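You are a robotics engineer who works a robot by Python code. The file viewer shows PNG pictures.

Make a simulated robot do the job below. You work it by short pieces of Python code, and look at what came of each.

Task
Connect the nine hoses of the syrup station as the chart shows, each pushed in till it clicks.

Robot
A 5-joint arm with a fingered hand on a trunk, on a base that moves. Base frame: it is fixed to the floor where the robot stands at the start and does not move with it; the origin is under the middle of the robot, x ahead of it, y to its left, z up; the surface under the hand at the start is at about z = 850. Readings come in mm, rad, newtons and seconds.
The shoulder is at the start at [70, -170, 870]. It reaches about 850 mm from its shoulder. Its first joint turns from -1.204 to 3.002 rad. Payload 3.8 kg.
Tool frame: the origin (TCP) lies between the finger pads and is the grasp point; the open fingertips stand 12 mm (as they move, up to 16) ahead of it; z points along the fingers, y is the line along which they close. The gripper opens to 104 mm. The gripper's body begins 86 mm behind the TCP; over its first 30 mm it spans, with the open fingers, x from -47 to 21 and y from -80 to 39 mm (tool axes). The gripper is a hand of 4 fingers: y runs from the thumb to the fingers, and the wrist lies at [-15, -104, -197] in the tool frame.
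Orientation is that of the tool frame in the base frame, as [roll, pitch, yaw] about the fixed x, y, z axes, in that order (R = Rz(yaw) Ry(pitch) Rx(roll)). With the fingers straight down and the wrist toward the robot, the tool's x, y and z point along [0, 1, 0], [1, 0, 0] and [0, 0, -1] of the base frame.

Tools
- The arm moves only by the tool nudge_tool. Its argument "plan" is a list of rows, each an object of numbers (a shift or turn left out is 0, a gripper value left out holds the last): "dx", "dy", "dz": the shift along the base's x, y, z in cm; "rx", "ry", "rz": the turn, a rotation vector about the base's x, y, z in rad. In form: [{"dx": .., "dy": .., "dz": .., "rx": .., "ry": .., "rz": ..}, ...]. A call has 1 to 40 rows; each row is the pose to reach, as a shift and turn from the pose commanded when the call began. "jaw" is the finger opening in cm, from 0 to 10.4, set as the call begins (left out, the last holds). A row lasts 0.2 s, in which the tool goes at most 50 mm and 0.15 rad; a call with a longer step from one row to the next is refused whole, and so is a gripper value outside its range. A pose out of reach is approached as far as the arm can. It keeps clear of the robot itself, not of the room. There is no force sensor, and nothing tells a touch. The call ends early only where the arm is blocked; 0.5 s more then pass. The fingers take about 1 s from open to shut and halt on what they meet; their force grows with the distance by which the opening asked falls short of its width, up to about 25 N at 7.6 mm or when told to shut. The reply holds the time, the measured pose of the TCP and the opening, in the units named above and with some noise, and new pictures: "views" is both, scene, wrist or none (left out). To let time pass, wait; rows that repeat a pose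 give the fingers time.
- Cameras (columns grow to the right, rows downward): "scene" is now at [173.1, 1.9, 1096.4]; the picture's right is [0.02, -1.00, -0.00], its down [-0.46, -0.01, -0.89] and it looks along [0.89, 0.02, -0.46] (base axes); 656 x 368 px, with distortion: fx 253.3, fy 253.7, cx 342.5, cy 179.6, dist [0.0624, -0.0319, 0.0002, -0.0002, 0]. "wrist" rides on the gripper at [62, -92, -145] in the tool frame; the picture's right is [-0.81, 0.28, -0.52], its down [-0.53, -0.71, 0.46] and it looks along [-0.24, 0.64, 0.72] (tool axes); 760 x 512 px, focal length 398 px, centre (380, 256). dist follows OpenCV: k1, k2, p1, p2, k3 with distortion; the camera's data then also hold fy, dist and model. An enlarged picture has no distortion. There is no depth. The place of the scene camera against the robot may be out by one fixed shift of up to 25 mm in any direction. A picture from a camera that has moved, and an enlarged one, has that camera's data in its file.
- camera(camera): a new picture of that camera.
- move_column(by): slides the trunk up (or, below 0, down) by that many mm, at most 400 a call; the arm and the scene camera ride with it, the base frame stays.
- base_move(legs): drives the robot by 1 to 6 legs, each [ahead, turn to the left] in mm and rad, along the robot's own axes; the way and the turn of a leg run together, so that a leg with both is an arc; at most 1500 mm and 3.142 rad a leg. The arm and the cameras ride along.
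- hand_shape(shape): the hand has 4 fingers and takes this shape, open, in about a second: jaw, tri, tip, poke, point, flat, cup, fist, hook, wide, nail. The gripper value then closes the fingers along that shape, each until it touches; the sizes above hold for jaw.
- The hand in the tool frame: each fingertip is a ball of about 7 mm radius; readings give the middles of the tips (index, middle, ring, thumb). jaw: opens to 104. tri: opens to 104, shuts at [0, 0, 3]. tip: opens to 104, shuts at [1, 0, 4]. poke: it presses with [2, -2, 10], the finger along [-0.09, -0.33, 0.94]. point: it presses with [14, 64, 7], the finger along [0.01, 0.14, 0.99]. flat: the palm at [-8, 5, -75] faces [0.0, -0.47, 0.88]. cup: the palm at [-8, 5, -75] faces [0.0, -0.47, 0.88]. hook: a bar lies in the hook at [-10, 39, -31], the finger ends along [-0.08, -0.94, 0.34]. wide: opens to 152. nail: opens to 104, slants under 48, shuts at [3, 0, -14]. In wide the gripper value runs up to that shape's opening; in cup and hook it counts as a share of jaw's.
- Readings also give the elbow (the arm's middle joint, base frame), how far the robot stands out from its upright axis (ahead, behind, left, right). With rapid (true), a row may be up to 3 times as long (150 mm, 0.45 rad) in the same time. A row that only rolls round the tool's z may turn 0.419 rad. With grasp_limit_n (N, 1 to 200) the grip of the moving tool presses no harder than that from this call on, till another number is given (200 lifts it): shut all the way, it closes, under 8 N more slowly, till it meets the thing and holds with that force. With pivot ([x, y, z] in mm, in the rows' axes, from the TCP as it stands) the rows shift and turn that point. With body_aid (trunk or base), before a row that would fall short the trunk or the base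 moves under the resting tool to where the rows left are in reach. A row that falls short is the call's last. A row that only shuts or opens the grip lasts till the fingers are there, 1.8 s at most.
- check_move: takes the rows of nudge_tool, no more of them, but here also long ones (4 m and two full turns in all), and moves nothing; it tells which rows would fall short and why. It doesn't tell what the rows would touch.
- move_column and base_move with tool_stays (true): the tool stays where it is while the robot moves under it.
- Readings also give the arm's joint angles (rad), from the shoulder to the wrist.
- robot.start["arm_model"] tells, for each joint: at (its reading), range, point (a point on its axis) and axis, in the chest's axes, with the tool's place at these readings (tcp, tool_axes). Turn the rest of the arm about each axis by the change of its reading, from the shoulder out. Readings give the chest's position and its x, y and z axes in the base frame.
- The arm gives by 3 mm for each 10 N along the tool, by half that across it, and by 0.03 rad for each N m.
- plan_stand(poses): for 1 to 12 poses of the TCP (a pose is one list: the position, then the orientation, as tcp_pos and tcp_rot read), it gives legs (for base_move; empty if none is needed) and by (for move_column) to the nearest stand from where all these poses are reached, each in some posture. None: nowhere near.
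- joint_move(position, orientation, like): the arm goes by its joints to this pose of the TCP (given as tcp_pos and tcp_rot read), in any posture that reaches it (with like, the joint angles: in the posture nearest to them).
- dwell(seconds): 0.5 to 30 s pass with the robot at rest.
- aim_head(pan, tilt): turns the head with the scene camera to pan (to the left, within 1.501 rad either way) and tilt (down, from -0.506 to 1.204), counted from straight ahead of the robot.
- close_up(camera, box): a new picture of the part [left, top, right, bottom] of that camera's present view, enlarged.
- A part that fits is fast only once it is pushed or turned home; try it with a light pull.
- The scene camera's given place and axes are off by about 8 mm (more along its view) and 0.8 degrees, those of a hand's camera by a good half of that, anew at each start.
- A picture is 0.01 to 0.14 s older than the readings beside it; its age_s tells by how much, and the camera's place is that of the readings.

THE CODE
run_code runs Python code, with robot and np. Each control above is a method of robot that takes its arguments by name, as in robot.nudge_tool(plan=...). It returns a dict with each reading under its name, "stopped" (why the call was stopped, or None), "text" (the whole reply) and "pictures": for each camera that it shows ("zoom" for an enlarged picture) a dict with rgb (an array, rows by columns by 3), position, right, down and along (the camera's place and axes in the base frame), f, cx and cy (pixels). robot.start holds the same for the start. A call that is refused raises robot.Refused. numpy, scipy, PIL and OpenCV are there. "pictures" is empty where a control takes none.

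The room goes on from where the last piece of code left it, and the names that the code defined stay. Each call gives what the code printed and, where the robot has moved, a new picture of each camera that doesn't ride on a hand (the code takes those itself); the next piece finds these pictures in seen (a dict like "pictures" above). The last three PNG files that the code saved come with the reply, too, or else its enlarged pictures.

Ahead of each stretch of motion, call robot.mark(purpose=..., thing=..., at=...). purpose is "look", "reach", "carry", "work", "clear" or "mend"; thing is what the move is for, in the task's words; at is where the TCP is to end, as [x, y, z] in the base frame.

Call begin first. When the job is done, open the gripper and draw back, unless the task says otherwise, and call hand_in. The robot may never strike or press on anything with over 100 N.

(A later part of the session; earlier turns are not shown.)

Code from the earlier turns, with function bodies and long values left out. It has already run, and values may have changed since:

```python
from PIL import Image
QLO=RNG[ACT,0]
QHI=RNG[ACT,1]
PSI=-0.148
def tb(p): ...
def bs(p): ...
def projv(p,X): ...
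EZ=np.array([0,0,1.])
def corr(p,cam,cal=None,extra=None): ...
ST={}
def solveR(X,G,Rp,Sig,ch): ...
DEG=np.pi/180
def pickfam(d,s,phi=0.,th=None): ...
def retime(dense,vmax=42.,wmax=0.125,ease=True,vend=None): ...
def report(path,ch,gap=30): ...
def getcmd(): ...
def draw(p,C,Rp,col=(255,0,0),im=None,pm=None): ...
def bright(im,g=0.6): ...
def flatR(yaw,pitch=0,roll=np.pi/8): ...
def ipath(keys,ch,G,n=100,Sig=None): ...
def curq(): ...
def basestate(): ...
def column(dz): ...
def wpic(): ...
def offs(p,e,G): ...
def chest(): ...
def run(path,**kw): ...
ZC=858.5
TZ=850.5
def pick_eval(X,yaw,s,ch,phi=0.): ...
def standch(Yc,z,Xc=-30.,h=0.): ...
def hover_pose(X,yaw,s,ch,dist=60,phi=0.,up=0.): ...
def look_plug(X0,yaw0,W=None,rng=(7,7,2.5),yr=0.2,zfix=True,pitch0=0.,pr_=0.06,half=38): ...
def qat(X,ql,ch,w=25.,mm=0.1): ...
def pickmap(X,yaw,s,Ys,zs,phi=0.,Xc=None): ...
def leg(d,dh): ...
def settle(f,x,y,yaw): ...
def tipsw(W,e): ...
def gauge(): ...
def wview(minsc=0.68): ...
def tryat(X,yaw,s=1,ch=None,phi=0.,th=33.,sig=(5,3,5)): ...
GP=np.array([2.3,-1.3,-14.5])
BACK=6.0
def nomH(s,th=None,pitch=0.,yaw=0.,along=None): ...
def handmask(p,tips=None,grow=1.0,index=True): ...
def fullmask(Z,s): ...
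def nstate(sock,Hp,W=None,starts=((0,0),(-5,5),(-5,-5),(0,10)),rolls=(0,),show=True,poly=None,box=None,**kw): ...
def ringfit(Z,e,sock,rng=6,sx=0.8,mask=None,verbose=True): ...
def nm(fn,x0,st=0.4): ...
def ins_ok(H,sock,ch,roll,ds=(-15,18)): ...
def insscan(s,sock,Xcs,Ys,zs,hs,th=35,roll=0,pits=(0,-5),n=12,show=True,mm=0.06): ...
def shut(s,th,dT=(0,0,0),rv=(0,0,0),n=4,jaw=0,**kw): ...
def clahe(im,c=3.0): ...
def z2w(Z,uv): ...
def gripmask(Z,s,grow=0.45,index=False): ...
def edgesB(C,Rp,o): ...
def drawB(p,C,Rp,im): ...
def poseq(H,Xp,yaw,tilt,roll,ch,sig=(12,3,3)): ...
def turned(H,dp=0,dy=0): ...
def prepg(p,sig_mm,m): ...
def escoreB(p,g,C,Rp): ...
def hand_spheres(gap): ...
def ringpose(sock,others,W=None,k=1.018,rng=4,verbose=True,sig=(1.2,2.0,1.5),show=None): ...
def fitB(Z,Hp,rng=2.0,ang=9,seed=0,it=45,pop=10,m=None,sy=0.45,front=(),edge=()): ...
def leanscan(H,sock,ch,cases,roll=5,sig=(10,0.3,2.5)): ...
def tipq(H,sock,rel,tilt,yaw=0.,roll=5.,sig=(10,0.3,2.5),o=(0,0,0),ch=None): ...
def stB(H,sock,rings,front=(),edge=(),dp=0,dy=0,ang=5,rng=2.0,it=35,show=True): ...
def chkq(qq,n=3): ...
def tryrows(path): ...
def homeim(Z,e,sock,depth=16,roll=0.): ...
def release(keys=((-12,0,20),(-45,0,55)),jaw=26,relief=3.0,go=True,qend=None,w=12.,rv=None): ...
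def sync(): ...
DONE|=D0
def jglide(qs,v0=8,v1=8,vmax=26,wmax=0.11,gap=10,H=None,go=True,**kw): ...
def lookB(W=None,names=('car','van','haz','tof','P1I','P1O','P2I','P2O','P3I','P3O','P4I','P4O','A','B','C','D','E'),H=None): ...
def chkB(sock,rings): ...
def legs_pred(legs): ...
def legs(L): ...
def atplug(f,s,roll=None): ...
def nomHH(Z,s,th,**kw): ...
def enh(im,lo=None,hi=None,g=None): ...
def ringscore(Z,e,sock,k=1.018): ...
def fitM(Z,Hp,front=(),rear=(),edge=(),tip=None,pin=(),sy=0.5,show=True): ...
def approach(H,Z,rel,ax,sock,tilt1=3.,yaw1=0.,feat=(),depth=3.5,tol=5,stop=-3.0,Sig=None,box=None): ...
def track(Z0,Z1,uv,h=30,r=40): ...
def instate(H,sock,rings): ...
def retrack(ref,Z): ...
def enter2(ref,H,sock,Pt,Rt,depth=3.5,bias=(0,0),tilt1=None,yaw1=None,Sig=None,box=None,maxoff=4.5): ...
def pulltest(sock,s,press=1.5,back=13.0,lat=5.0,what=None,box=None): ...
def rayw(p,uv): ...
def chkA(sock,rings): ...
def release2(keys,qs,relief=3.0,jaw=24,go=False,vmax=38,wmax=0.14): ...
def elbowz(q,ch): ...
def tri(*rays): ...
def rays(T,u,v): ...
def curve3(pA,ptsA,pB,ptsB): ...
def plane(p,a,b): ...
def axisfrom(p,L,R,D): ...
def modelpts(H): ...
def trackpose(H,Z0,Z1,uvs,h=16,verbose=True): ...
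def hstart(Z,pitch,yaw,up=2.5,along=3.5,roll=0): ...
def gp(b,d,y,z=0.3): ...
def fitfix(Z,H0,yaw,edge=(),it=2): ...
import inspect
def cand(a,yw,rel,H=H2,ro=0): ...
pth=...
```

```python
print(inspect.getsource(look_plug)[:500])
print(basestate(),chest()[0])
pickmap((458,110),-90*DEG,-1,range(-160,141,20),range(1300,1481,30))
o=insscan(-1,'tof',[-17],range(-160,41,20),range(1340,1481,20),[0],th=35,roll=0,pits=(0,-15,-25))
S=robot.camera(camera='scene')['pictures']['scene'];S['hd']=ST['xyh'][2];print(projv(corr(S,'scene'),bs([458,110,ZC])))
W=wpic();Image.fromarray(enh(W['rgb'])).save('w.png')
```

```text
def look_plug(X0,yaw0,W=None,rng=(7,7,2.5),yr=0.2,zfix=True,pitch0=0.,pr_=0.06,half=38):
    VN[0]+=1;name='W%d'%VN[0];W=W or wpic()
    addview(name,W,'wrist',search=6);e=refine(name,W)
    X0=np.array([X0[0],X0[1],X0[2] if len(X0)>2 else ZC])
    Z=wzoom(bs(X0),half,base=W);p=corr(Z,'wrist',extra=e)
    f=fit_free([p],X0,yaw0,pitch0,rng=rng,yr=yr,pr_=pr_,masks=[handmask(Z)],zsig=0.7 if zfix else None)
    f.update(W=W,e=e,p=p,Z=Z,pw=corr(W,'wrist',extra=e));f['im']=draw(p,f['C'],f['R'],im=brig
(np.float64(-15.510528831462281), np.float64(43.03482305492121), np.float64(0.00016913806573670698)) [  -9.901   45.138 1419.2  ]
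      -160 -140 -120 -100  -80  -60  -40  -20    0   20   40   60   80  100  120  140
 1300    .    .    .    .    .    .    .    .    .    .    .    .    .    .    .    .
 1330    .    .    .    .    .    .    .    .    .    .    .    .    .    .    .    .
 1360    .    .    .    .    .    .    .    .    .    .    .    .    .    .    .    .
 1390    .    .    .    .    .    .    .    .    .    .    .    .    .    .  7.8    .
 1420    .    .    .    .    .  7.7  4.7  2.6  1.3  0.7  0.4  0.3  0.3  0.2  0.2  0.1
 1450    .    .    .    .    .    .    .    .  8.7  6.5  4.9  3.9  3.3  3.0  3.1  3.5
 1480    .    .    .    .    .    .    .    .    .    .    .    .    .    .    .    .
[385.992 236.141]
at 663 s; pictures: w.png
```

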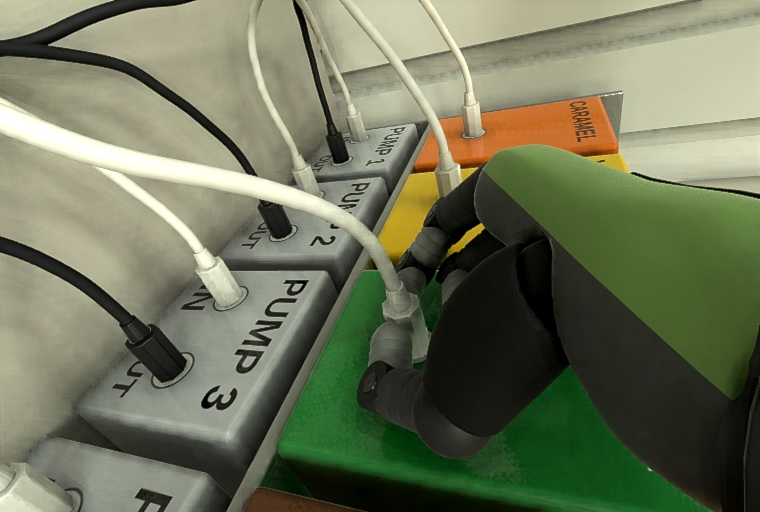

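```python
He=nomH(-1,35.6*DEG,pitch=-32,yaw=6);Hf=nomH(-1,35.6*DEG,pitch=4)
for z in (1420,1400,1440):
  for Yc in (-80,-60,-40,-20,0):
    ch=standch(Yc,z,-15.5);print('--',Yc,z)
    tipq(He,'tof',(-10,0,-4),24,roll=5,sig=(10,0.3,3),ch=ch);tipq(Hf,'tof',(22,0,0),0,roll=5,sig=(10,0.3,3),ch=ch)
    r=pick_eval((458,110),-90*DEG,-1,ch);print('   pick',r)
```

```text
-- -80 1420
tip (-10, 0, -4) roll 11 tilt 24.0 yaw -0.3 theta 27 [-0.54  1.24  1.12  0.05  0.93] m 0.62 (18.9, 'ringPIP', 'rack')
tip (22, 0, 0) roll 5 tilt 0.0 yaw 0.0 theta 40 [-0.52  1.27  1.15 -0.15  0.75] m 0.63 (-1.5, 'ringPIP', 'rack')
   pick {'cost': np.float64(11.858926624264395), 'th': np.float64(28.3), 'dev': array([ 6.6, -2.3, -1.9]), 'q': array([-0.32,  0.6 ,  1.57, -1.71,  1.48]), 'cl': (6.2, 'idxDIP', 'table')}
-- -60 1420
tip (-10, 0, -4) roll 5 tilt 24.0 yaw -0.0 theta 27 [-0.68  1.33  1.19 -0.04  1.05] m 0.47 (18.3, 'ringPIP', 'rack')
tip (22, 0, 0) roll 0 tilt 0.0 yaw -0.2 theta 40 [-0.66  1.36  1.2  -0.18  0.86] m 0.49 (-1.6, 'ringPIP', 'rack')
   pick {'cost': np.float64(7.682700888135062), 'th': np.float64(29.8), 'dev': array([ 5.2, -1.8, -1.6]), 'q': array([-0.37,  0.61,  1.59, -1.72,  1.49]), 'cl': (6.2, 'thDist', 'table')}
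-- -40 1420
tip (-10, 0, -4) roll -1 tilt 24.0 yaw -0.0 theta 27 [-0.86  1.46  1.25 -0.13  1.23] m 0.30 (17.5, 'ringPIP', 'rack')
tip (22, 0, 0) roll -6 tilt 0.1 yaw -0.8 theta 40 [-0.85  1.48  1.24 -0.21  1.02] m 0.30 (-1.8, 'ringPIP', 'rack')
   pick {'cost': np.float64(4.661019698878919), 'th': np.float64(31.2), 'dev': array([ 3.8, -1.4, -1.3]), 'q': array([-0.42,  0.62,  1.61, -1.72,  1.5 ]), 'cl': (5.9, 'thDist', 'table')}
-- -20 1420
none
none
   pick {'cost': np.float64(2.613849051308502), 'th': np.float64(32.4), 'dev': array([ 2.6, -1. , -0.9]), 'q': array([-0.47,  0.62,  1.64, -1.71,  1.52]), 'cl': (5.6, 'thDist', 'table')}
-- 0 1420
none
none
   pick {'cost': np.float64(1.3502868480939867), 'th': np.float64(33.4), 'dev': array([ 1.5, -0.6, -0.6]), 'q': array([-0.52,  0.63,  1.66, -1.71,  1.54]), 'cl': (5.3, 'thDist', 'table')}
-- -80 1400
tip (-10, 0, -4) roll 6 tilt 24.0 yaw -0.0 theta 27 [-0.69  1.39  1.21 -0.05  1.11] m 0.46 (18.4, 'ringPIP', 'rack')
tip (22, 0, 0) roll 2 tilt 0.0 yaw -0.2 theta 40 [-0.67  1.41  1.22 -0.19  0.92] m 0.49 (-1.6, 'ringPIP', 'rack')
   pick None
-- -60 1400
none
none
   pick None
-- -40 1400
none
none
   pick None
-- -20 1400
none
none
   pick None
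-- 0 1400
none
none
   pick None
-- -80 1440
tip (-10, 0, -4) roll 16 tilt 23.9 yaw -0.8 theta 27 [-0.42  1.13  1.    0.16  0.8 ] m 0.73 (19.1, 'ringPIP', 'rack')
tip (22, 0, 0) roll 7 tilt 0.0 yaw 0.0 theta 40 [-0.41  1.17  1.08 -0.09  0.63] m 0.74 (-1.5, 'ringPIP', 'rack')
   pick {'cost': np.float64(21.00930238361929), 'th': np.float64(26.5), 'dev': array([ 8.4, -3.2, -2.7]), 'q': array([-0.31,  0.58,  1.5 , -1.63,  1.5 ]), 'cl': (5.8, 'idxDIP', 'table')}
-- -60 1440
tip (-10, 0, -4) roll 10 tilt 24.0 yaw -0.2 theta 27 [-0.54  1.2   1.09  0.06  0.89] m 0.61 (18.7, 'ringPIP', 'rack')
tip (22, 0, 0) roll 3 tilt -0.0 yaw -0.0 theta 40 [-0.53  1.23  1.13 -0.13  0.71] m 0.62 (-1.5, 'ringPIP', 'rack')
   pick {'cost': np.float64(15.447451832748197), 'th': np.float64(27.9), 'dev': array([ 7. , -2.7, -2.4]), 'q': array([-0.36,  0.59,  1.52, -1.64,  1.51]), 'cl': (6.0, 'idxDIP', 'table')}
-- -40 1440
tip (-10, 0, -4) roll 5 tilt 24.0 yaw 0.0 theta 27 [-0.67  1.28  1.16 -0.03  0.99] m 0.49 (18.2, 'ringPIP', 'rack')
tip (22, 0, 0) roll -1 tilt 0.0 yaw -0.2 theta 40 [-0.65  1.3   1.17 -0.16  0.8 ] m 0.50 (-1.6, 'ringPIP', 'rack')
   pick {'cost': np.float64(11.07338506430427), 'th': np.float64(29.2), 'dev': array([ 5.7, -2.3, -2.1]), 'q': array([-0.41,  0.59,  1.55, -1.64,  1.52]), 'cl': (6.1, 'idxDIP', 'table')}
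-- -20 1440
tip (-10, 0, -4) roll -1 tilt 24.0 yaw 0.0 theta 27 [-0.8   1.36  1.22 -0.1   1.11] m 0.35 (17.6, 'ringPIP', 'rack')
tip (22, 0, 0) roll -6 tilt 0.0 yaw -0.5 theta 40 [-0.79  1.38  1.21 -0.19  0.9 ] m 0.36 (-1.7, 'ringPIP', 'rack')
   pick {'cost': np.float64(7.731025326882157), 'th': np.float64(30.4), 'dev': array([ 4.5, -1.9, -1.9]), 'q': array([-0.46,  0.6 ,  1.57, -1.64,  1.54]), 'cl': (6.2, 'thDist', 'table')}
-- 0 1440
tip (-10, 0, -4) roll -7 tilt 24.0 yaw -0.2 theta 27 [-0.96  1.47  1.27 -0.16  1.28] m 0.19 (16.6, 'ringPIP', 'rack')
tip (22, 0, 0) roll -12 tilt 0.2 yaw -1.3 theta 40 [-0.97  1.51  1.25 -0.23  1.05] m 0.18 (-2.0, 'ringPIP', 'rack')
   pick {'cost': np.float64(5.261760291101726), 'th': np.float64(31.5), 'dev': array([ 3.5, -1.6, -1.7]), 'q': array([-0.5 ,  0.61,  1.59, -1.63,  1.55]), 'cl': (6.0, 'thDist', 'table')}
at 663 s; pictures: none, as the robot has not moved
```

```python
ch=chest();hv,fin=hover_pose((458,110),-90*DEG,-1,ch,dist=0,up=65)
q0=curq();qe=hv['q'];print(qe.round(2))
v1=qat((640,310,1075),q0*0.72+qe*0.28,ch);v2=qat((540,190,1030),q0*0.35+qe*0.65,ch)
pth=release2([np.array([-12,0,18]),np.array([-36,-12,48])],[v1,v2,qe],relief=3.0)
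```

```text
[-0.66  0.72  1.86 -1.96  1.48]
rows 28 min clear (11.7, 'ringKn', 'rack') min margin 0.05
   [ 713.  397. 1015.] [-0.55  1.28  1.12 -0.02  0.65] theta 41 (3.5, 'ringKn', 'rack')
   [ 712.  396. 1020.] [-0.6   1.33  1.15 -0.05  0.72] theta 40 (4.2, 'ringKn', 'rack')
   [ 704.  397. 1030.] [-0.73  1.45  1.21 -0.09  0.87] theta 39 (11.6, 'ringKn', 'rack')
   [ 701.  400. 1036.] [-0.78  1.5   1.18  0.02  0.97] theta 35 (12.3, 'ringKn', 'rack')
   [ 697.  400. 1040.] [-0.79  1.52  1.12  0.18  1.  ] theta 30 (13.3, 'ringKn', 'rack')
   [ 692.  398. 1045.] [-0.8   1.53  1.05  0.34  1.02] theta 25 (15.7, 'ringKn', 'rack')
   [ 686.  393. 1053.] [-0.81  1.54  0.99  0.5   1.04] theta 20 (19.1, 'heel', 'rack')
   [ 682.  389. 1058.] [-0.81  1.54  0.95  0.6   1.05] theta 18 (17.6, 'heel', 'rack')
   [ 689.  396. 1051.] [-0.8   1.53  1.02  0.44  1.02] theta 23 (17.5, 'ringKn', 'rack')
   [ 695.  401. 1045.] [-0.8   1.53  1.08  0.28  0.99] theta 28 (14.1, 'ringKn', 'rack')
   [ 700.  403. 1041.] [-0.79  1.52  1.14  0.12  0.96] theta 33 (12.2, 'ringKn', 'rack')
   [ 703.  403. 1039.] [-0.78  1.51  1.2  -0.04  0.93] theta 38 (11.7, 'ringKn', 'rack')
   [ 705.  401. 1038.] [-0.77  1.5   1.27 -0.2   0.91] theta 42 (12.9, 'ringKn', 'rack')
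   [ 704.  397. 1040.] [-0.77  1.49  1.33 -0.36  0.88] theta 47 (15.8, 'ringKn', 'rack')
   [ 702.  390. 1042.] [-0.76  1.48  1.4  -0.52  0.86] theta 50 (19.5, 'ringPIP', 'rack')
   [ 697.  382. 1046.] [-0.75  1.47  1.46 -0.68  0.84] theta 53 (20.3, 'idxDIP', 'plughaz')
   [ 690.  371. 1051.] [-0.75  1.45  1.53 -0.84  0.82] theta 55 (23.0, 'idxDIP', 'plughaz')
   [ 681.  358. 1056.] [-0.74  1.44  1.6  -1.    0.8 ] theta 56 (28.9, 'idxDIP', 'boothaz')
   [ 669.  342. 1063.] [-0.74  1.42  1.67 -1.16  0.78] theta 56 (37.5, 'idxDIP', 'boothaz')
   [ 654.  325. 1069.] [-0.74  1.4   1.74 -1.32  0.77] theta 55 (51.8, 'idxDIP', 'boothaz')
   [ 634.  303. 1072.] [-0.74  1.37  1.82 -1.48  0.78] theta 53 (69.8, 'idxPIP', 'boothaz')
   [ 610.  276. 1065.] [-0.75  1.33  1.89 -1.61  0.83] theta 48 (92.2, 'idxPIP', 'boothaz')
   [ 587.  250. 1056.] [-0.77  1.27  1.95 -1.71  0.91] theta 43 (118.5, 'idxPIP', 'boothaz')
   [ 565.  223. 1045.] [-0.78  1.21  2.   -1.8   1.  ] theta 38 (138.9, 'idxDIP', 'rack')
   [ 545.  196. 1031.] [-0.79  1.14  2.03 -1.86  1.09] theta 33 (156.0, 'idxDIP', 'rack')
   [ 528.  172. 1013.] [-0.79  1.06  2.02 -1.9   1.18] theta 27 (157.2, 'thDist', 'table')
   [513. 154. 993.] [-0.76  0.98  2.   -1.92  1.26] theta 21 (137.2, 'thDist', 'table')
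   [496. 139. 972.] [-0.73  0.89  1.96 -1.94  1.33] theta 15 (115.6, 'thDist', 'table')
   [478. 126. 948.] [-0.69  0.81  1.92 -1.95  1.41] theta 9 (91.8, 'thDist', 'table')
   [462. 118. 929.] [-0.66  0.74  1.87 -1.96  1.46] theta 5 (72.6, 'thDist', 'table')
   [458. 116. 924.] [-0.66  0.72  1.86 -1.96  1.48] theta 4 (67.7, 'thDist', 'table')
every row is in reach
at 663 s; pictures: scene
```

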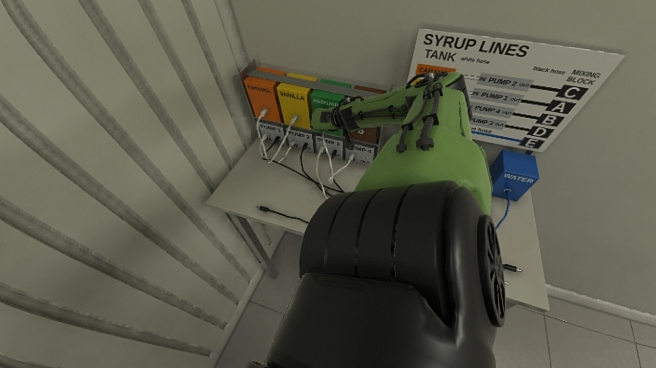

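```python
v0=qat((700,390,1040),q0*0.86+qe*0.14+np.array([-0.1,0.15,0.1,-0.1,0]),ch);v1=qat((640,315,1052),q0*0.55+qe*0.45+np.array([-0.08,0.2,0.2,-0.2,-0.1]),ch);v2=qat((540,195,1005),q0*0.2+qe*0.8+np.array([-0.08,0.15,0.15,-0.1,-0.1]),ch)
pth=release2([np.array([-6,0,10])],[v0,v1,v2,qe],relief=3.0)
```

```text
rows 18 min clear (16.7, 'ringKn', 'rack') min margin 0.05
   [ 713.  397. 1015.] [-0.55  1.28  1.12 -0.02  0.65] theta 41 (3.5, 'ringKn', 'rack')
   [ 712.  396. 1020.] [-0.59  1.32  1.14 -0.02  0.72] theta 40 (3.8, 'ringKn', 'rack')
   [ 703.  399. 1027.] [-0.68  1.4   1.22 -0.11  0.78] theta 41 (12.9, 'thDist', 'plughaz')
   [ 703.  398. 1031.] [-0.71  1.43  1.29 -0.26  0.77] theta 45 (16.7, 'ringKn', 'rack')
   [ 703.  393. 1036.] [-0.72  1.44  1.35 -0.41  0.77] theta 49 (19.1, 'ringKn', 'rack')
   [ 698.  389. 1041.] [-0.72  1.44  1.42 -0.57  0.77] theta 52 (20.6, 'idxDIP', 'plughaz')
   [ 691.  381. 1044.] [-0.72  1.44  1.49 -0.72  0.78] theta 54 (20.5, 'idxDIP', 'plughaz')
   [ 682.  369. 1046.] [-0.72  1.42  1.55 -0.87  0.8 ] theta 54 (20.1, 'idxDIP', 'boothaz')
   [ 671.  354. 1048.] [-0.72  1.41  1.62 -1.02  0.82] theta 54 (22.3, 'idxDIP', 'boothaz')
   [ 657.  337. 1050.] [-0.72  1.38  1.69 -1.18  0.86] theta 52 (31.6, 'idxDIP', 'boothaz')
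   [ 642.  317. 1051.] [-0.72  1.35  1.75 -1.33  0.89] theta 50 (50.1, 'idxDIP', 'boothaz')
   [ 620.  292. 1047.] [-0.73  1.31  1.83 -1.47  0.95] theta 46 (71.0, 'idxPIP', 'boothaz')
   [ 597.  267. 1038.] [-0.73  1.25  1.88 -1.59  1.01] theta 41 (96.0, 'idxPIP', 'boothaz')
   [ 576.  242. 1027.] [-0.74  1.19  1.93 -1.68  1.07] theta 36 (123.8, 'idxPIP', 'boothaz')
   [ 555.  217. 1016.] [-0.74  1.13  1.96 -1.76  1.14] theta 31 (145.1, 'idxDIP', 'rack')
   [ 537.  190. 1002.] [-0.75  1.05  1.97 -1.82  1.21] theta 26 (145.6, 'thDist', 'table')
   [520. 166. 985.] [-0.73  0.97  1.96 -1.87  1.28] theta 20 (128.5, 'thDist', 'table')
   [501. 147. 966.] [-0.71  0.89  1.94 -1.91  1.35] theta 15 (109.6, 'thDist', 'table')
   [479. 130. 945.] [-0.68  0.8   1.9  -1.94  1.42] theta 9 (88.5, 'thDist', 'table')
   [462. 119. 928.] [-0.66  0.74  1.87 -1.95  1.47] theta 5 (71.8, 'thDist', 'table')
   [458. 116. 924.] [-0.66  0.72  1.86 -1.96  1.48] theta 4 (67.7, 'thDist', 'table')
every row is in reach
at 663 s; pictures: scene
```

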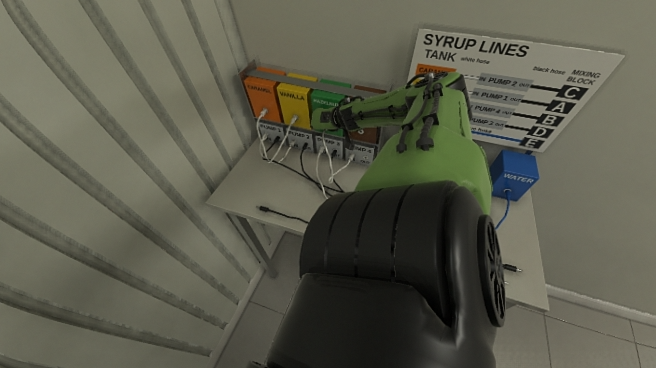

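```python
THING='white hose plug to TOFFEE'
robot.mark(purpose='clear',thing='white hose plug in HAZELNUT',at=[float(v) for v in pth[8]['P']])
# one flowing move: let go, then on to the next plug
robot.mark(purpose='reach',thing=THING,at=[float(v) for v in pth[-1]['P']])
run(pth,jaw=24)
W=wpic();p0=corr(W,'wrist');im=enh(W['rgb']);draw(p0,bs([458,110,ZC]),flatR(-90*DEG),im=im);Image.fromarray(im).save('w.png')
```

```text
t 667.8 tcp [458.9 104.  913.9] err [-1.6 -0.3 -1.1] [-4. -4. -3.] gap 24.4 trunk+0 stopped: None
   push 0 N, side lean 0.0
at 668 s; pictures: scene, w.png
```

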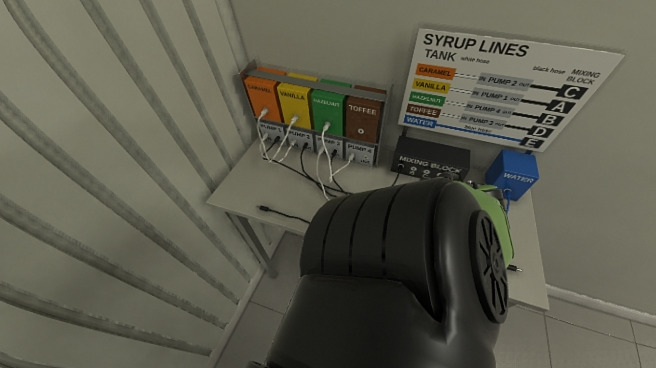

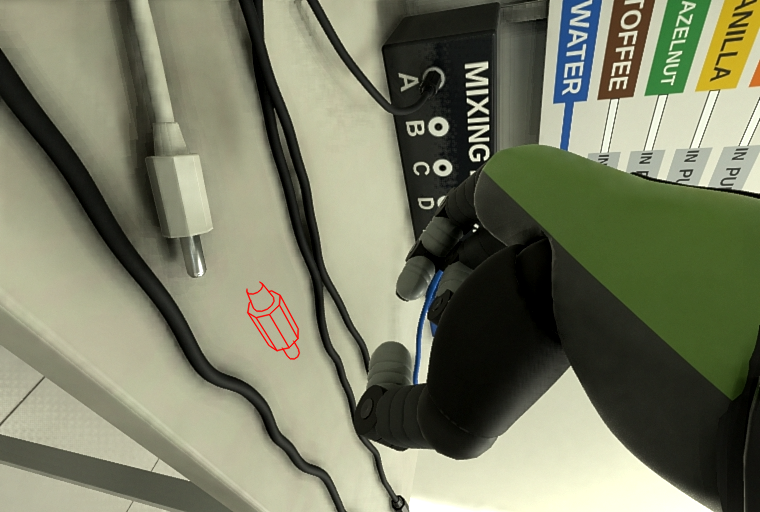

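```python
def onz(p,uv,z=ZC):
    o,d=rayw(p,uv);return tb(o+d*(z-o[2])/d[2])
for z in (ZC,ZC+10,ZC+20):
    a=onz(p0,(180,197),z);b=onz(p0,(197,274),z);c=onz(p0,(172,157),z);print(z,a.round(1),b.round(1),c.round(1),'rear-tip %.1f'%np.linalg.norm(b-c),'yaw %.0f'%(np.arctan2(*(b-c)[1::-1])/DEG))
print([onz(p0,uv,TZ+4).round(0).tolist() for uv in [(20,90),(80,190),(150,285),(205,370),(260,410)]])
print(tb(p0['position']))
```

```text
858.5 [450.1 186.2 858.5] [438.4 161.4 858.5] [456.  197.9 858.5] rear-tip 40.5 yaw -116
868.5 [441.7 191.9 868.5] [431.1 169.5 868.5] [447.  202.5 868.5] rear-tip 36.7 yaw -116
878.5 [433.2 197.7 878.5] [423.7 177.5 878.5] [438.  207.1 878.5] rear-tip 32.8 yaw -116
[[431.0, 230.0, 854.0], [427.0, 205.0, 854.0], [425.0, 170.0, 854.0], [420.0, 128.0, 854.0], [427.0, 82.0, 854.0]]
[361.142 246.333 963.834]
at 668 s; pictures: none, as the robot has not moved
```

```python
f=look_plug((450,186),-116*DEG,W=W,half=45)
print(tb(f['C']).round(1),f['yaw']/DEG,f['e'].round(1),f.get('roll'))
Image.fromarray(f['im']).save('w.png')
pw=f['pw'];C=tb(f['C']);d=tb(f['R'][:,0]);l=np.cross([0,0,1],d)
for uv in [(20,90),(50,140),(80,190),(115,240),(150,285),(180,335),(205,370)]:
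    X=onz(pw,uv,TZ+3.5);print(X.round(0),'along %.0f left %.0f'%((X-C)@d,(X-C)@l))
print(pick_eval(C,f['yaw'],-1,chest(),2.3*DEG))
pickmap(C,f['yaw'],-1,range(-100,161,20),range(1360,1451,15))
```

```text
W175  B:0.82(1.4,-1.6) C:0.80(1.4,-1.6)
W175 rings 2 extra [-1.3 -2.4 -0.5 -1.3 -0.4  0.6] cost 0.6
plug at [450.  185.9 859.3] yaw -116.5 pitch 0.7 roll 21.8 score 1.43
[450.  185.9 859.3] -116.4700177266454 [-1.3 -2.4 -0.5 -1.3 -0.4  0.6] 0.3810555270231697
[431. 229. 854.] along -30 left -36
[429. 217. 854.] along -19 left -33
[427. 204. 854.] along -6 left -29
[425. 187. 854.] along 10 left -23
[425. 168. 854.] along 27 left -15
[421. 146. 854.] along 49 left -8
[420. 125. 854.] along 68 left -0
None
      -100  -80  -60  -40  -20    0   20   40   60   80  100  120  140  160
 1360    .    .    .    .    .    .    .    .    .    .    .    .    .    .
 1375    .    .    .    .    .    .    .    .    .    .    .    .    .    .
 1390    .    .    .    .    .    .    .    .    .    .    .    .    .    .
 1405    .    .    .    .    .    .    .    .    .    .    .    .    .    .
 1420    .    .    .    .    .    .    .    .    .    .    .    .    .    .
 1435    .    .    .    .    .    .    .    .    .    .    .    .    .    .
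 1450    .  7.9  2.7    .    .    .    .    .    .    .    .    .    .    .
at 668 s; pictures: w.png
```

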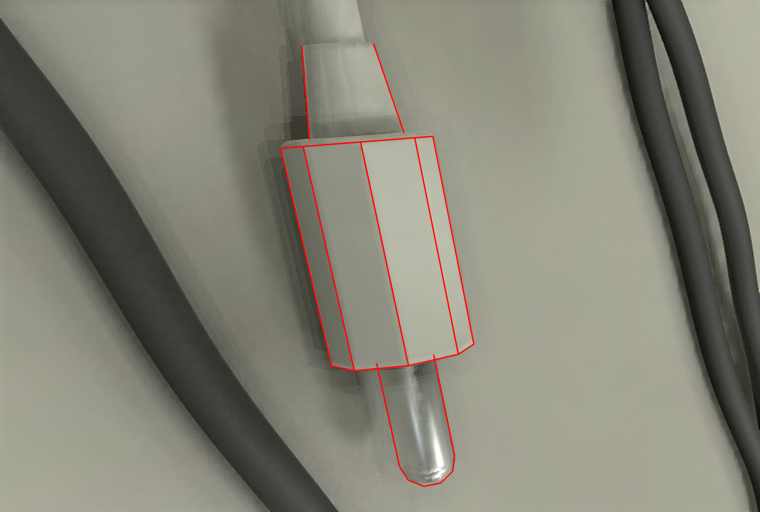

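```python
print(QLO,QHI)
for yw in (-116.5,-110,-104):
    print(yw);pickmap(C,yw*DEG,-1,range(-110,1,10),range(1420,1486,8),2.3*DEG)
```

```text
[-1.152 -0.401  0.035 -2.007 -3.002] [2.967 2.566 2.513 2.007 3.002]
-116.5
      -110 -100  -90  -80  -70  -60  -50  -40  -30  -20  -10    0
 1420    .    .    .    .    .    .    .    .    .    .    .    .
 1428    .    .    .    .    .    .    .    .    .    .    .    .
 1436    .    .    .    .    .    .    .    .    .    .    .    .
 1444    .    .    .    .    .    .    .    .    .    .    .    .
 1452    .    .    .    .    .    .    .    .    .    .    .    .
 1460    .    .    .    .    .    .  8.8  5.7  3.4    .    .    .
 1468    .    .    .    .    .    .    .  7.8  4.9  2.9  1.5  0.8
 1476    .    .    .    .    .    .    .    .  7.0  4.4  2.4  1.2
 1484    .    .    .    .    .    .    .    .  9.8  6.5  4.0  2.1
-110
      -110 -100  -90  -80  -70  -60  -50  -40  -30  -20  -10    0
 1420    .    .    .    .    .    .    .    .    .    .    .    .
 1428    .    .    .    .    .    .    .    .    .    .    .    .
 1436    .    .    .    .    .    .    .    .    .    .    .    .
 1444    .    .    .    .    .    .    .    .    .    .    .    .
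 1452    .    .    .    .    .    .    .    .    .    .    .    .
 1460    .    .    .    .    .    .    .    .    .  9.9  7.0  4.7
 1468    .    .    .    .    .    .    .    .    .    .  9.4  6.6
 1476    .    .    .    .    .    .    .    .    .    .    .  9.1
 1484    .    .    .    .    .    .    .    .    .    .    .    .
-104
      -110 -100  -90  -80  -70  -60  -50  -40  -30  -20  -10    0
 1420    .    .    .    .    .    .    .    .    .    .    .    .
 1428    .    .    .    .    .    .    .    .    .    .    .    .
 1436    .    .    .    .    .    .    .    .    .    .    .    .
 1444    .    .    .    .    .    .    .    .    .    .    .    .
 1452    .    .    .    .    .    .    .    .    .    .    .    .
 1460    .    .    .    .    .    .    .    .    .    .    .    .
 1468    .    .    .    .    .    .    .    .    .    .    .    .
 1476    .    .    .    .    .    .    .    .    .    .    .    .
 1484    .    .    .    .    .    .    .    .    .    .    .    .
at 668 s; pictures: none, as the robot has not moved
```

```python
for yw in (-116.5,-105,-92):
    print(yw);pickmap(C,yw*DEG,-1,range(-40,241,20),range(1400,1486,12),2.3*DEG)
ch=chest()
for yw in (-116,-105,-95,-85):
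    for th_ in (28,35,42):tryat((452.6,191,ZC),yw,-1,ch,2.3,th_)
```

```text
-116.5
       -40  -20    0   20   40   60   80  100  120  140  160  180  200  220  240
 1400    .    .    .    .    .    .    .    .    .    .    .    .    .    .    .
 1412    .    .    .    .    .    .    .    .    .    .    .    .    .    .    .
 1424    .    .    .    .    .    .    .    .    .    .    .    .    .    .    .
 1436    .    .    .    .    .    .    .    .    .    .    .    .    .    .    .
 1448    .    .    .    .    .    .    .    .    .    .    .    .    .    .    .
 1460  5.7    .    .    .    .    .    .    .    .    .    .    .    .    .    .
 1472  9.1  3.5  0.9  0.8    .    .    .    .    .    .    .    .    .    .    .
 1484    .  6.5  2.1  0.4  0.9  3.3  7.3    .    .    .    .    .    .    .    .
-105
       -40  -20    0   20   40   60   80  100  120  140  160  180  200  220  240
 1400    .    .    .    .    .    .    .    .    .    .    .    .    .    .    .
 1412    .    .    .    .    .    .    .    .    .    .    .    .    .    .    .
 1424    .    .    .    .    .    .    .    .    .    .    .    .    .    .    .
 1436    .    .    .    .    .    .    .    .    .    .    .    .    .    .    .
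 1448    .    .  8.8    .    .    .    .    .    .    .  8.7    .    .    .    .
 1460    .    .    .  7.5  3.8  1.5  0.6  0.7  1.5  2.7  4.2  5.5  6.5  7.1  7.0
 1472    .    .    .    .  6.8  3.4  1.4  0.4  0.2  0.6  1.3  2.1  2.9  3.4  3.5
 1484    .    .    .    .    .  6.7  3.5  1.5  0.4  0.0  0.1  0.4  0.7  1.0  1.2
-92
       -40  -20    0   20   40   60   80  100  120  140  160  180  200  220  240
 1400    .    .    .    .    .    .    .    .    .    .    .  1.1  0.7  0.5    .
 1412    .    .    .    .    .    .    .    .    .  0.7  0.4  0.2  0.0  0.1  0.7
 1424    .    .    .    .    .  9.1  6.3  4.2  2.8  1.9  1.3  1.1  1.1  1.3  2.0
 1436    .    .    .    .    .    .    .  8.0  6.1  4.8  4.0  3.6  3.6  4.0  4.7
 1448    .    .    .    .    .    .    .    .    .  9.2  8.1  7.6  7.5  7.9  8.8
 1460    .    .    .    .    .    .    .    .    .    .    .    .    .    .    .
 1472    .    .    .    .    .    .    .    .    .    .    .    .    .    .    .
 1484    .    .    .    .    .    .    .    .    .    .    .    .    .    .    .
(452.6, 191, 858.5) -116 theta 29 roll 7 yaw -110 [-0.34  0.58  1.52 -1.89  1.76] m 0.12 (2.0, 'thDist', 'table')
(452.6, 191, 858.5) -116 theta 38 roll 6 yaw -110 [-0.25  0.57  1.4  -1.96  1.63] m 0.05 (2.0, 'thDist', 'table')
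(452.6, 191, 858.5) -116 theta 45 roll 5 yaw -112 [-0.16  0.56  1.27 -2.    1.53] m 0.00 (2.0, 'thDist', 'table')
(452.6, 191, 858.5) -105 theta 29 roll 4 yaw -103 [-0.4   0.6   1.59 -1.82  1.69] m 0.19 (3.3, 'thDist', 'table')
(452.6, 191, 858.5) -105 theta 36 roll 3 yaw -104 [-0.32  0.58  1.5  -1.89  1.59] m 0.12 (3.3, 'thDist', 'table')
(452.6, 191, 858.5) -105 theta 42 roll 2 yaw -105 [-0.24  0.57  1.39 -1.94  1.5 ] m 0.06 (3.4, 'thDist', 'table')
(452.6, 191, 858.5) -95 theta 28 roll 2 yaw -96 [-0.46  0.62  1.65 -1.73  1.64] m 0.28 (4.5, 'thDist', 'table')
(452.6, 191, 858.5) -95 theta 34 roll 1 yaw -97 [-0.39  0.6   1.58 -1.81  1.55] m 0.20 (4.6, 'thDist', 'table')
(452.6, 191, 858.5) -95 theta 39 roll -0 yaw -98 [-0.32  0.59  1.5  -1.87  1.47] m 0.14 (4.6, 'thDist', 'table')
(452.6, 191, 858.5) -85 theta 26 roll -1 yaw -88 [-0.53  0.65  1.71 -1.63  1.59] m 0.38 (5.7, 'thDist', 'table')
(452.6, 191, 858.5) -85 theta 31 roll -1 yaw -89 [-0.47  0.63  1.65 -1.71  1.5 ] m 0.30 (5.7, 'thDist', 'table')
(452.6, 191, 858.5) -85 theta 36 roll -2 yaw -91 [-0.4   0.61  1.59 -1.78  1.43] m 0.23 (5.8, 'thDist', 'table')
at 668 s; pictures: none, as the robot has not moved
```

```python
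for uv in [(247,10),(255,60),(270,120),(290,200),(312,270),(325,330)]:
    X=onz(pw,uv,TZ+3.5);print(X.round(0),'along %.0f left %.0f'%((X-C)@d,(X-C)@l))
print([onz(pw,uv,TZ+5).round(0).tolist() for uv in [(140,5),(155,70),(165,120)]])
for Yc,z in ((0,1470),(10,1474),(10,1480),(20,1480),(0,1476)):
    ch=standch(Yc,z,-15.5);print('--',Yc,z)
    tipq(He,'tof',(-10,0,-4),24,roll=5,sig=(10,0.3,3),ch=ch);tipq(Hf,'tof',(22,0,0),0,roll=5,sig=(10,0.3,3),ch=ch)
    for yw in (-116.5,-110):tryat((460,188,ZC),yw,-1,ch,2.3,36,sig=(3,1,1.5))
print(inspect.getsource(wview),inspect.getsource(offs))
```

```text
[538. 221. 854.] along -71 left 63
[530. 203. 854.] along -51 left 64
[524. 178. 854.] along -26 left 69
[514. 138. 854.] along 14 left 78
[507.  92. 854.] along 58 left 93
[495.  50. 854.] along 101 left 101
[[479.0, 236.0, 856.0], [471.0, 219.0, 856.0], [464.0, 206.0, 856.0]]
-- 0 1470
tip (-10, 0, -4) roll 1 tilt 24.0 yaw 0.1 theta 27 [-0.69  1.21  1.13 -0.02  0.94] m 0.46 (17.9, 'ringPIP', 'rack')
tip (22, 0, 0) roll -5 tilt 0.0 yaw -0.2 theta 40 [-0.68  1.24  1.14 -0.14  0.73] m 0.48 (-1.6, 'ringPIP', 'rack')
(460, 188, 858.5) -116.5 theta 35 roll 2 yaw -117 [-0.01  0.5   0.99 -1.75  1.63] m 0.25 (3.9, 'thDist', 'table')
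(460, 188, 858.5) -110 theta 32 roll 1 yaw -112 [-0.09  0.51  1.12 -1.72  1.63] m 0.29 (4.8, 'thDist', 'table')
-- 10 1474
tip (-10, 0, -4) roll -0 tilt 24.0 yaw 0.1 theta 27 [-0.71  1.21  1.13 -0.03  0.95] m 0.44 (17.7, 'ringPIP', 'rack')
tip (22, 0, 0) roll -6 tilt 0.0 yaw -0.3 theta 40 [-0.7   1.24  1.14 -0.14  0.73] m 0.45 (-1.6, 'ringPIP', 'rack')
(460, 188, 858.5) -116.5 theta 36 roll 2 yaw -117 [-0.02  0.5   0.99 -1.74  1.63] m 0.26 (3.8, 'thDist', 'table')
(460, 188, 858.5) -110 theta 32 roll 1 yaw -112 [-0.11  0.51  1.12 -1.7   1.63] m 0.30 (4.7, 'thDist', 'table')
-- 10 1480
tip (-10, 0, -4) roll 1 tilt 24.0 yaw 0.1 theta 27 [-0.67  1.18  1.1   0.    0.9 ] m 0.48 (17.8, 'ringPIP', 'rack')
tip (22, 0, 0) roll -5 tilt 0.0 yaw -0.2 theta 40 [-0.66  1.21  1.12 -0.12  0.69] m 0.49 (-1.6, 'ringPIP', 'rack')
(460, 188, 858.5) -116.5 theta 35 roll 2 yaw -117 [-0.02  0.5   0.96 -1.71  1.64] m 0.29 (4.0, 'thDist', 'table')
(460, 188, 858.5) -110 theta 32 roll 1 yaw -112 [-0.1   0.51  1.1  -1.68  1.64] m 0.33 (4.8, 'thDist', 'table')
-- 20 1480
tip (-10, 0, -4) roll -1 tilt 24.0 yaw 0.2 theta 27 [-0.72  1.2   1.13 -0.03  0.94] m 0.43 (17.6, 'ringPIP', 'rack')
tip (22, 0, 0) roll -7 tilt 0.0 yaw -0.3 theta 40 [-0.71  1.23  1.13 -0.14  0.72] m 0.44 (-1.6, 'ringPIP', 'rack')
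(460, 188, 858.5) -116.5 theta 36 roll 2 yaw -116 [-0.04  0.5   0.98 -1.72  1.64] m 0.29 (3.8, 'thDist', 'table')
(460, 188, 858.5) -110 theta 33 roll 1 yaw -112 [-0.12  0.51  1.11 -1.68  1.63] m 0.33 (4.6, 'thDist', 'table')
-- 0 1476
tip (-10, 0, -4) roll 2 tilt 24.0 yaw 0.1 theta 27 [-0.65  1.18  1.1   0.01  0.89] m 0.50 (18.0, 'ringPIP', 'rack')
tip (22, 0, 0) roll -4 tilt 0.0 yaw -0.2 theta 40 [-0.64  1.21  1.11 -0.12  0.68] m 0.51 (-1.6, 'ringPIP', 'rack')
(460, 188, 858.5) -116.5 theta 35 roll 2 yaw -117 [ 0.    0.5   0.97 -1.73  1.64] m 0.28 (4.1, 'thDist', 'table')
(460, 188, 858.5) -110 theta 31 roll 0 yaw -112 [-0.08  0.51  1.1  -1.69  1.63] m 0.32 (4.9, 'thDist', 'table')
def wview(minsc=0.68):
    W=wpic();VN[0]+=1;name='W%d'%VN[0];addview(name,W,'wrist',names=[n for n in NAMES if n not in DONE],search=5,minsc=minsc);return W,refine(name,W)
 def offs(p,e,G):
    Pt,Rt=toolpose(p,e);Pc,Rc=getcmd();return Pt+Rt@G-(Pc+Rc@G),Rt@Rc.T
at 668 s; pictures: none, as the robot has not moved
```

```python
robot.mark(purpose='reach',thing=THING,at=[float(v) for v in bs([455,190,ZC+25])])
leg(-33,0);column(1478-ST['CP'][2]);sync()
ch=chest();hv,fin=hover_pose(C,f['yaw'],-1,ch,dist=0,up=42,phi=2.3*DEG);print(hv['q'].round(2),fin['q'].round(2),fin['u'].round(2))
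pth=jglide([hv['q']],go=False,gap=24,v0=14,v1=14,vmax=34,wmax=0.14)
```

```text
t 669.1 base [-19.098   8.986   0.001] tcp [460.2  68.5 914.4] tcp-cmd (array([-0.6, -2. , -0.4]), array([ 1., -1., -1.])) gap 24.4 None
t 670.4 chest z 1478.2 tcp [459.6  72.3 973.6] tcp-cmd (array([-0.6,  1. , -1.6]), array([-0., -2., -2.])) None
cmd drift [-0.6 -0.2 -1. ]
[-0.07  0.53  1.17 -1.92  1.59] [-0.03  0.49  1.01 -1.73  1.66] [ 0.17 -0.21 -0.16]
rows 7 min clear (45.4, 'thDist', 'table') min margin 0.05
   [460.  87. 978.] [-0.63  0.71  1.83 -1.96  1.49] 
   [470. 124. 944.] [-0.41  0.64  1.57 -1.94  1.53] 
   [461. 171. 911.] [-0.16  0.56  1.28 -1.93  1.57] 
   [453. 191. 901.] [-0.07  0.53  1.17 -1.92  1.59] 
every row is in reach
at 670 s; pictures: scene
```

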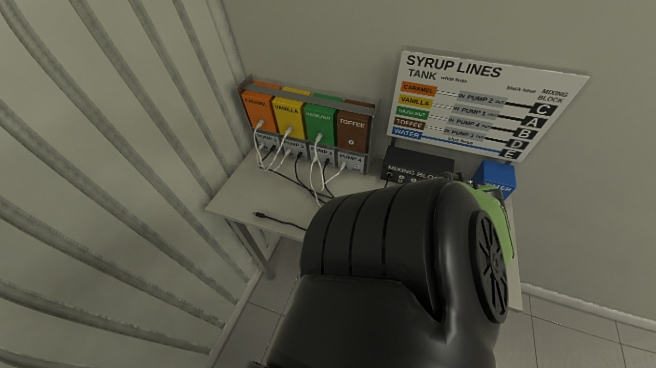

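```python
run(pth)
f=look_plug((450,186),-116.5*DEG,half=45)
C=tb(f['C']);print(C.round(1),f['yaw']/DEG,f['e'].round(1),f.get('roll'),tb(offs(f['W'],f['e'],GP)[0]).round(1))
Image.fromarray(np.hstack([bright(f['W']['rgb']),f['im']])).save('w.png')
```

```text
Traceback (most recent call last):
  File "code506", line 1, in <module>
    run(pth)
    ~~~^^^^^
  File "code78", line 9, in run
    r=_run(path,**kw)
  File "code24", line 9, in run
    rows=torows(path,*getcmd())
  File "code23", line 20, in torows
    for s in path:
             ^^^^
TypeError: 'NoneType' object is not iterable
at 670 s; pictures: none, as the robot has not moved
```

```python
jglide([hv['q']],gap=24,v0=14,v1=14,vmax=34,wmax=0.14)
f=look_plug((450,186),-116.5*DEG,half=45)
C=tb(f['C']);print(C.round(1),f['yaw']/DEG,f['e'].round(1),f.get('roll'),tb(offs(f['W'],f['e'],GP)[0]).round(1))
Image.fromarray(np.hstack([bright(f['W']['rgb']),f['im']])).save('w.png')
```

```text
rows 7 min clear (45.4, 'thDist', 'table') min margin 0.05
t 672.1 tcp [451.6 180.9 890.9] err [ 1.6  0.2 -0.7] [-1.  1. -3.] gap 24.4 trunk+0 stopped: None
   push 1 N, side lean 0.0
W176  B:0.80(1.4,0.0) C:0.83(1.4,-0.2) D:0.80(1.4,-0.4)
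W176 rings 3 extra [-0.5  0.2 -1.3 -0.6  0.2  0.2] cost 1.1
plug at [450.  187.  859.4] yaw -116.3 pitch 0.3 roll 21.1 score 1.30
[450.  187.  859.4] -116.25487435565486 [-0.5  0.2 -1.3 -0.6  0.2  0.2] 0.368849233970094 [ 1.6 -1.3 -0.5]
at 672 s; pictures: scene, w.png
```

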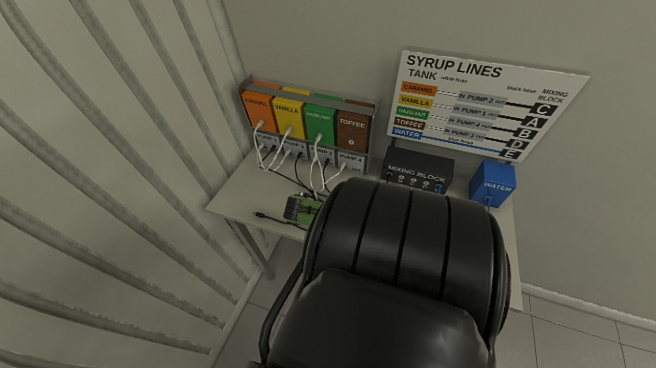

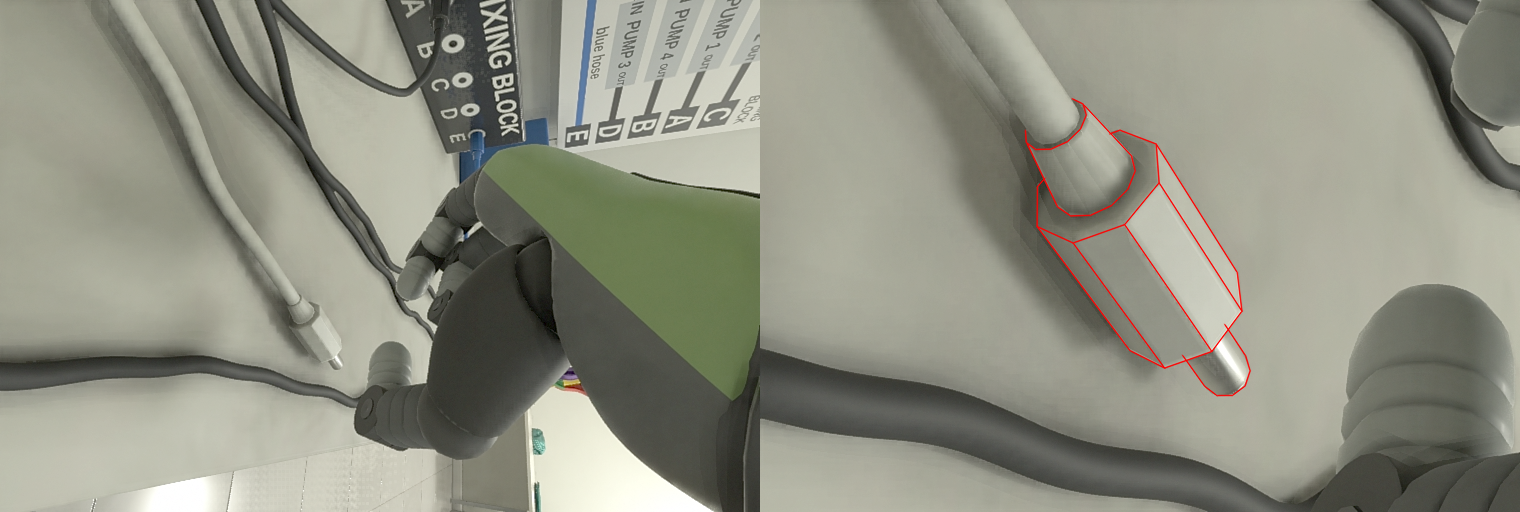

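```python
def descend2(f,s,W,e,keys2,via=18,phi=0.,th=None,jaw=None,back=None):
    o,_=offs(W,e,GP);d=f['R'][:,0];fam=pickfam(d,s,phi,th);ch=chest();Pc,Rc=getcmd();X0=Pc+Rc@GP
    Xs=[f['C']-d*(BACK if back is None else back)-o+EZ*dz+sd*fam[0][:,1] for sd,dz in keys2]
    qs=[solveR(X,GP,*fam,ch) for X in Xs];fin=qs[-1];th_=np.arcsin(fin['R'][:,2]@d)
    print('theta %.1f'%(th_/DEG),'dev',(fin['u']*[3,1,1.5]).round(1),'off',tb(o).round(1),'q',fin['q'].round(2))
    v=solveR(Xs[0]-qs[0]['R'][:,2]*via,GP,*fam,ch)
    keys=[(X0,Rc),(v['X'],v['R'])]+[(X,q['R']) for X,q in zip(Xs,qs)]
    dense=ipath(keys,ch,GP,n=40,Sig=fam[1])
    for q in dense:q['v']=np.clip((q['X'][2]-Xs[0][2])*0.6+5,5,26)
    path=retime(dense);report(path,ch)
    for q in path:print((tb(q['P']+q['R']@GP+o)-tb(f['C'])).round(1),end=' ')
    return th_,run(path,jaw=jaw)
settle(f,450,187,f['yaw'])
th,r=descend2(f,-1,f['W'],f['e'],[(1.5,7),(6,5),(10,0.5)],via=14,phi=2.3*DEG,th=36.5*DEG)
W,e=atplug(f,-1)
```

```text
theta 35.8 dev [ 0.7 -0.2 -0.3] off [ 1.6 -1.3 -0.5] q [-0.01  0.5   0.96 -1.72  1.63]
rows 7 min clear (5.0, 'thDist', 'table') min margin 0.13
[ 6.3  8.9 34.6] [ 7.3 12.2 19.6] [ 5.5  8.9 11.7] [4.  5.1 7.4] [7.5 2.9 5.5] [10.8  1.4  2.3] [11.6  1.   0.9] t 674.0 tcp [457.9 180.4 849.4] err [ 1.   1.1 -0.1] [-0.  1. -2.] gap 24.4 trunk+0 stopped: None
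   push 3 N, side lean -0.2
W177  B:0.70(0.2,0.8) C:0.81(0.6,-0.2) D:0.80(0.8,-0.2)
W177 rings 3 extra [-0.7 -0.4 -1.6 -0.2  0.8 -0.4] cost 4.7
tips rel plug (along,left,z): [[-6.1, 29.1, 0.7], [-5.7, -10.5, 1.3]]
tips [[3.1, 19.3, -13.6], [1.4, -20.3, -14.8]] gap 24.4
at 674 s; pictures: scene, w.png
```

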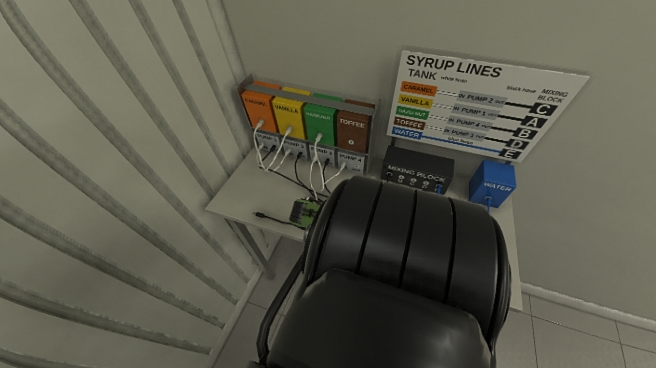

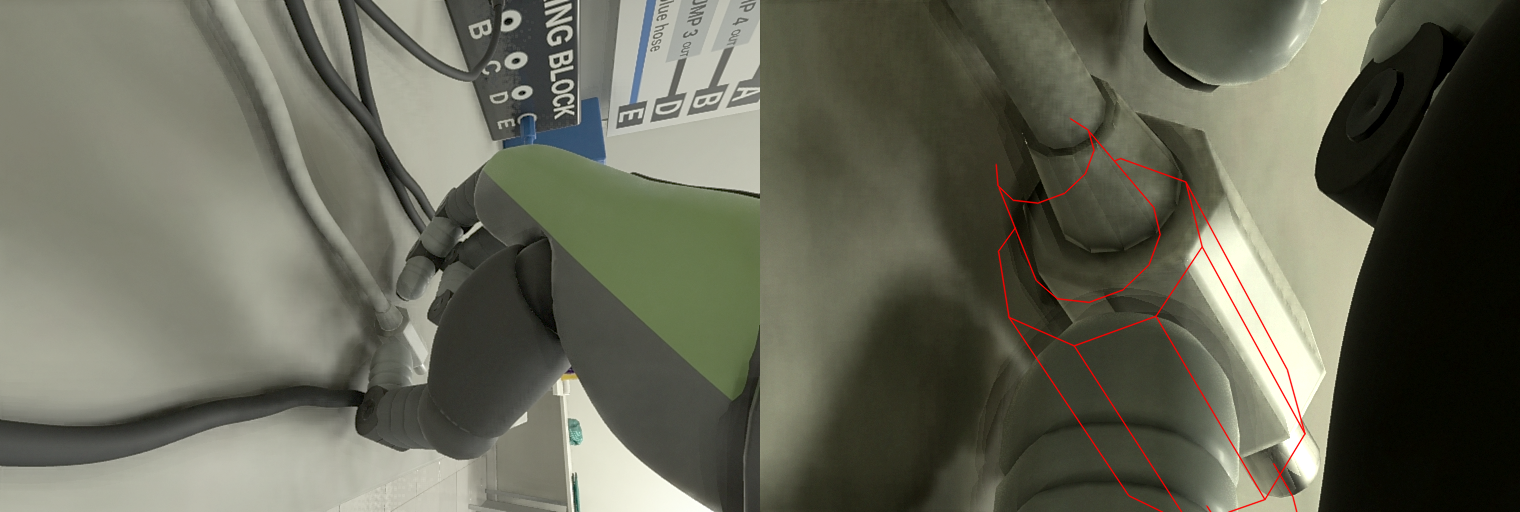

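```python
Z=shut(-1,th,dT=(0,0,-0.9))
W,e=wview(0.62);tp=tipsw(W,e);print([(t-[0,0,ZC]).round(1).tolist() for t in tp])
H0=fitB(Z,nomHH(Z,-1,th),ang=9,rng=2.5,it=35)
Image.fromarray(np.hstack([H0['im'],enh(Z['rgb'])])).save('w.png')
```

```text
u [ 0.1 -0.  -0. ]
t 675.8 tcp [458.1 180.4 849.4] err [1.2 1.2 0.8] [-3.  1.  0.] gap 8.7 trunk+0 stopped: None
   push 4 N, side lean -0.0
tips [[4.3, 11.4, -13.1], [1.8, -14.4, -15.5]] gap 8.7
W178  B:0.70(0.2,1.0) C:0.82(0.6,0.0) D:0.81(0.6,0.0)
W178 rings 3 extra [-1.1  0.2 -1.  -0.3  0.7 -0.6] cost 4.6
[[472.3, 183.5, -0.7], [448.8, 194.6, 1.8]]
others [(12.6, [-25.9, -0.8, 7.7]), (12.4, [-26.6, -1.3, 7.6]), (12.3, [-26.5, -1.3, 7.3]), (11.7, [-25.9, -1.6, 7.0])]
in hand: along,side,up [ 7.   -0.1  -1.21] pitch,yaw,roll [  0.7   1.2 -12.1] merit 12.7 tip [-26.   -0.8   7.8]
tips rel. plug (along, side, up): index [-7.5 13.  -1.2] thumb [ -7.5 -12.8   2.2]
at 676 s; pictures: scene, w.png
```

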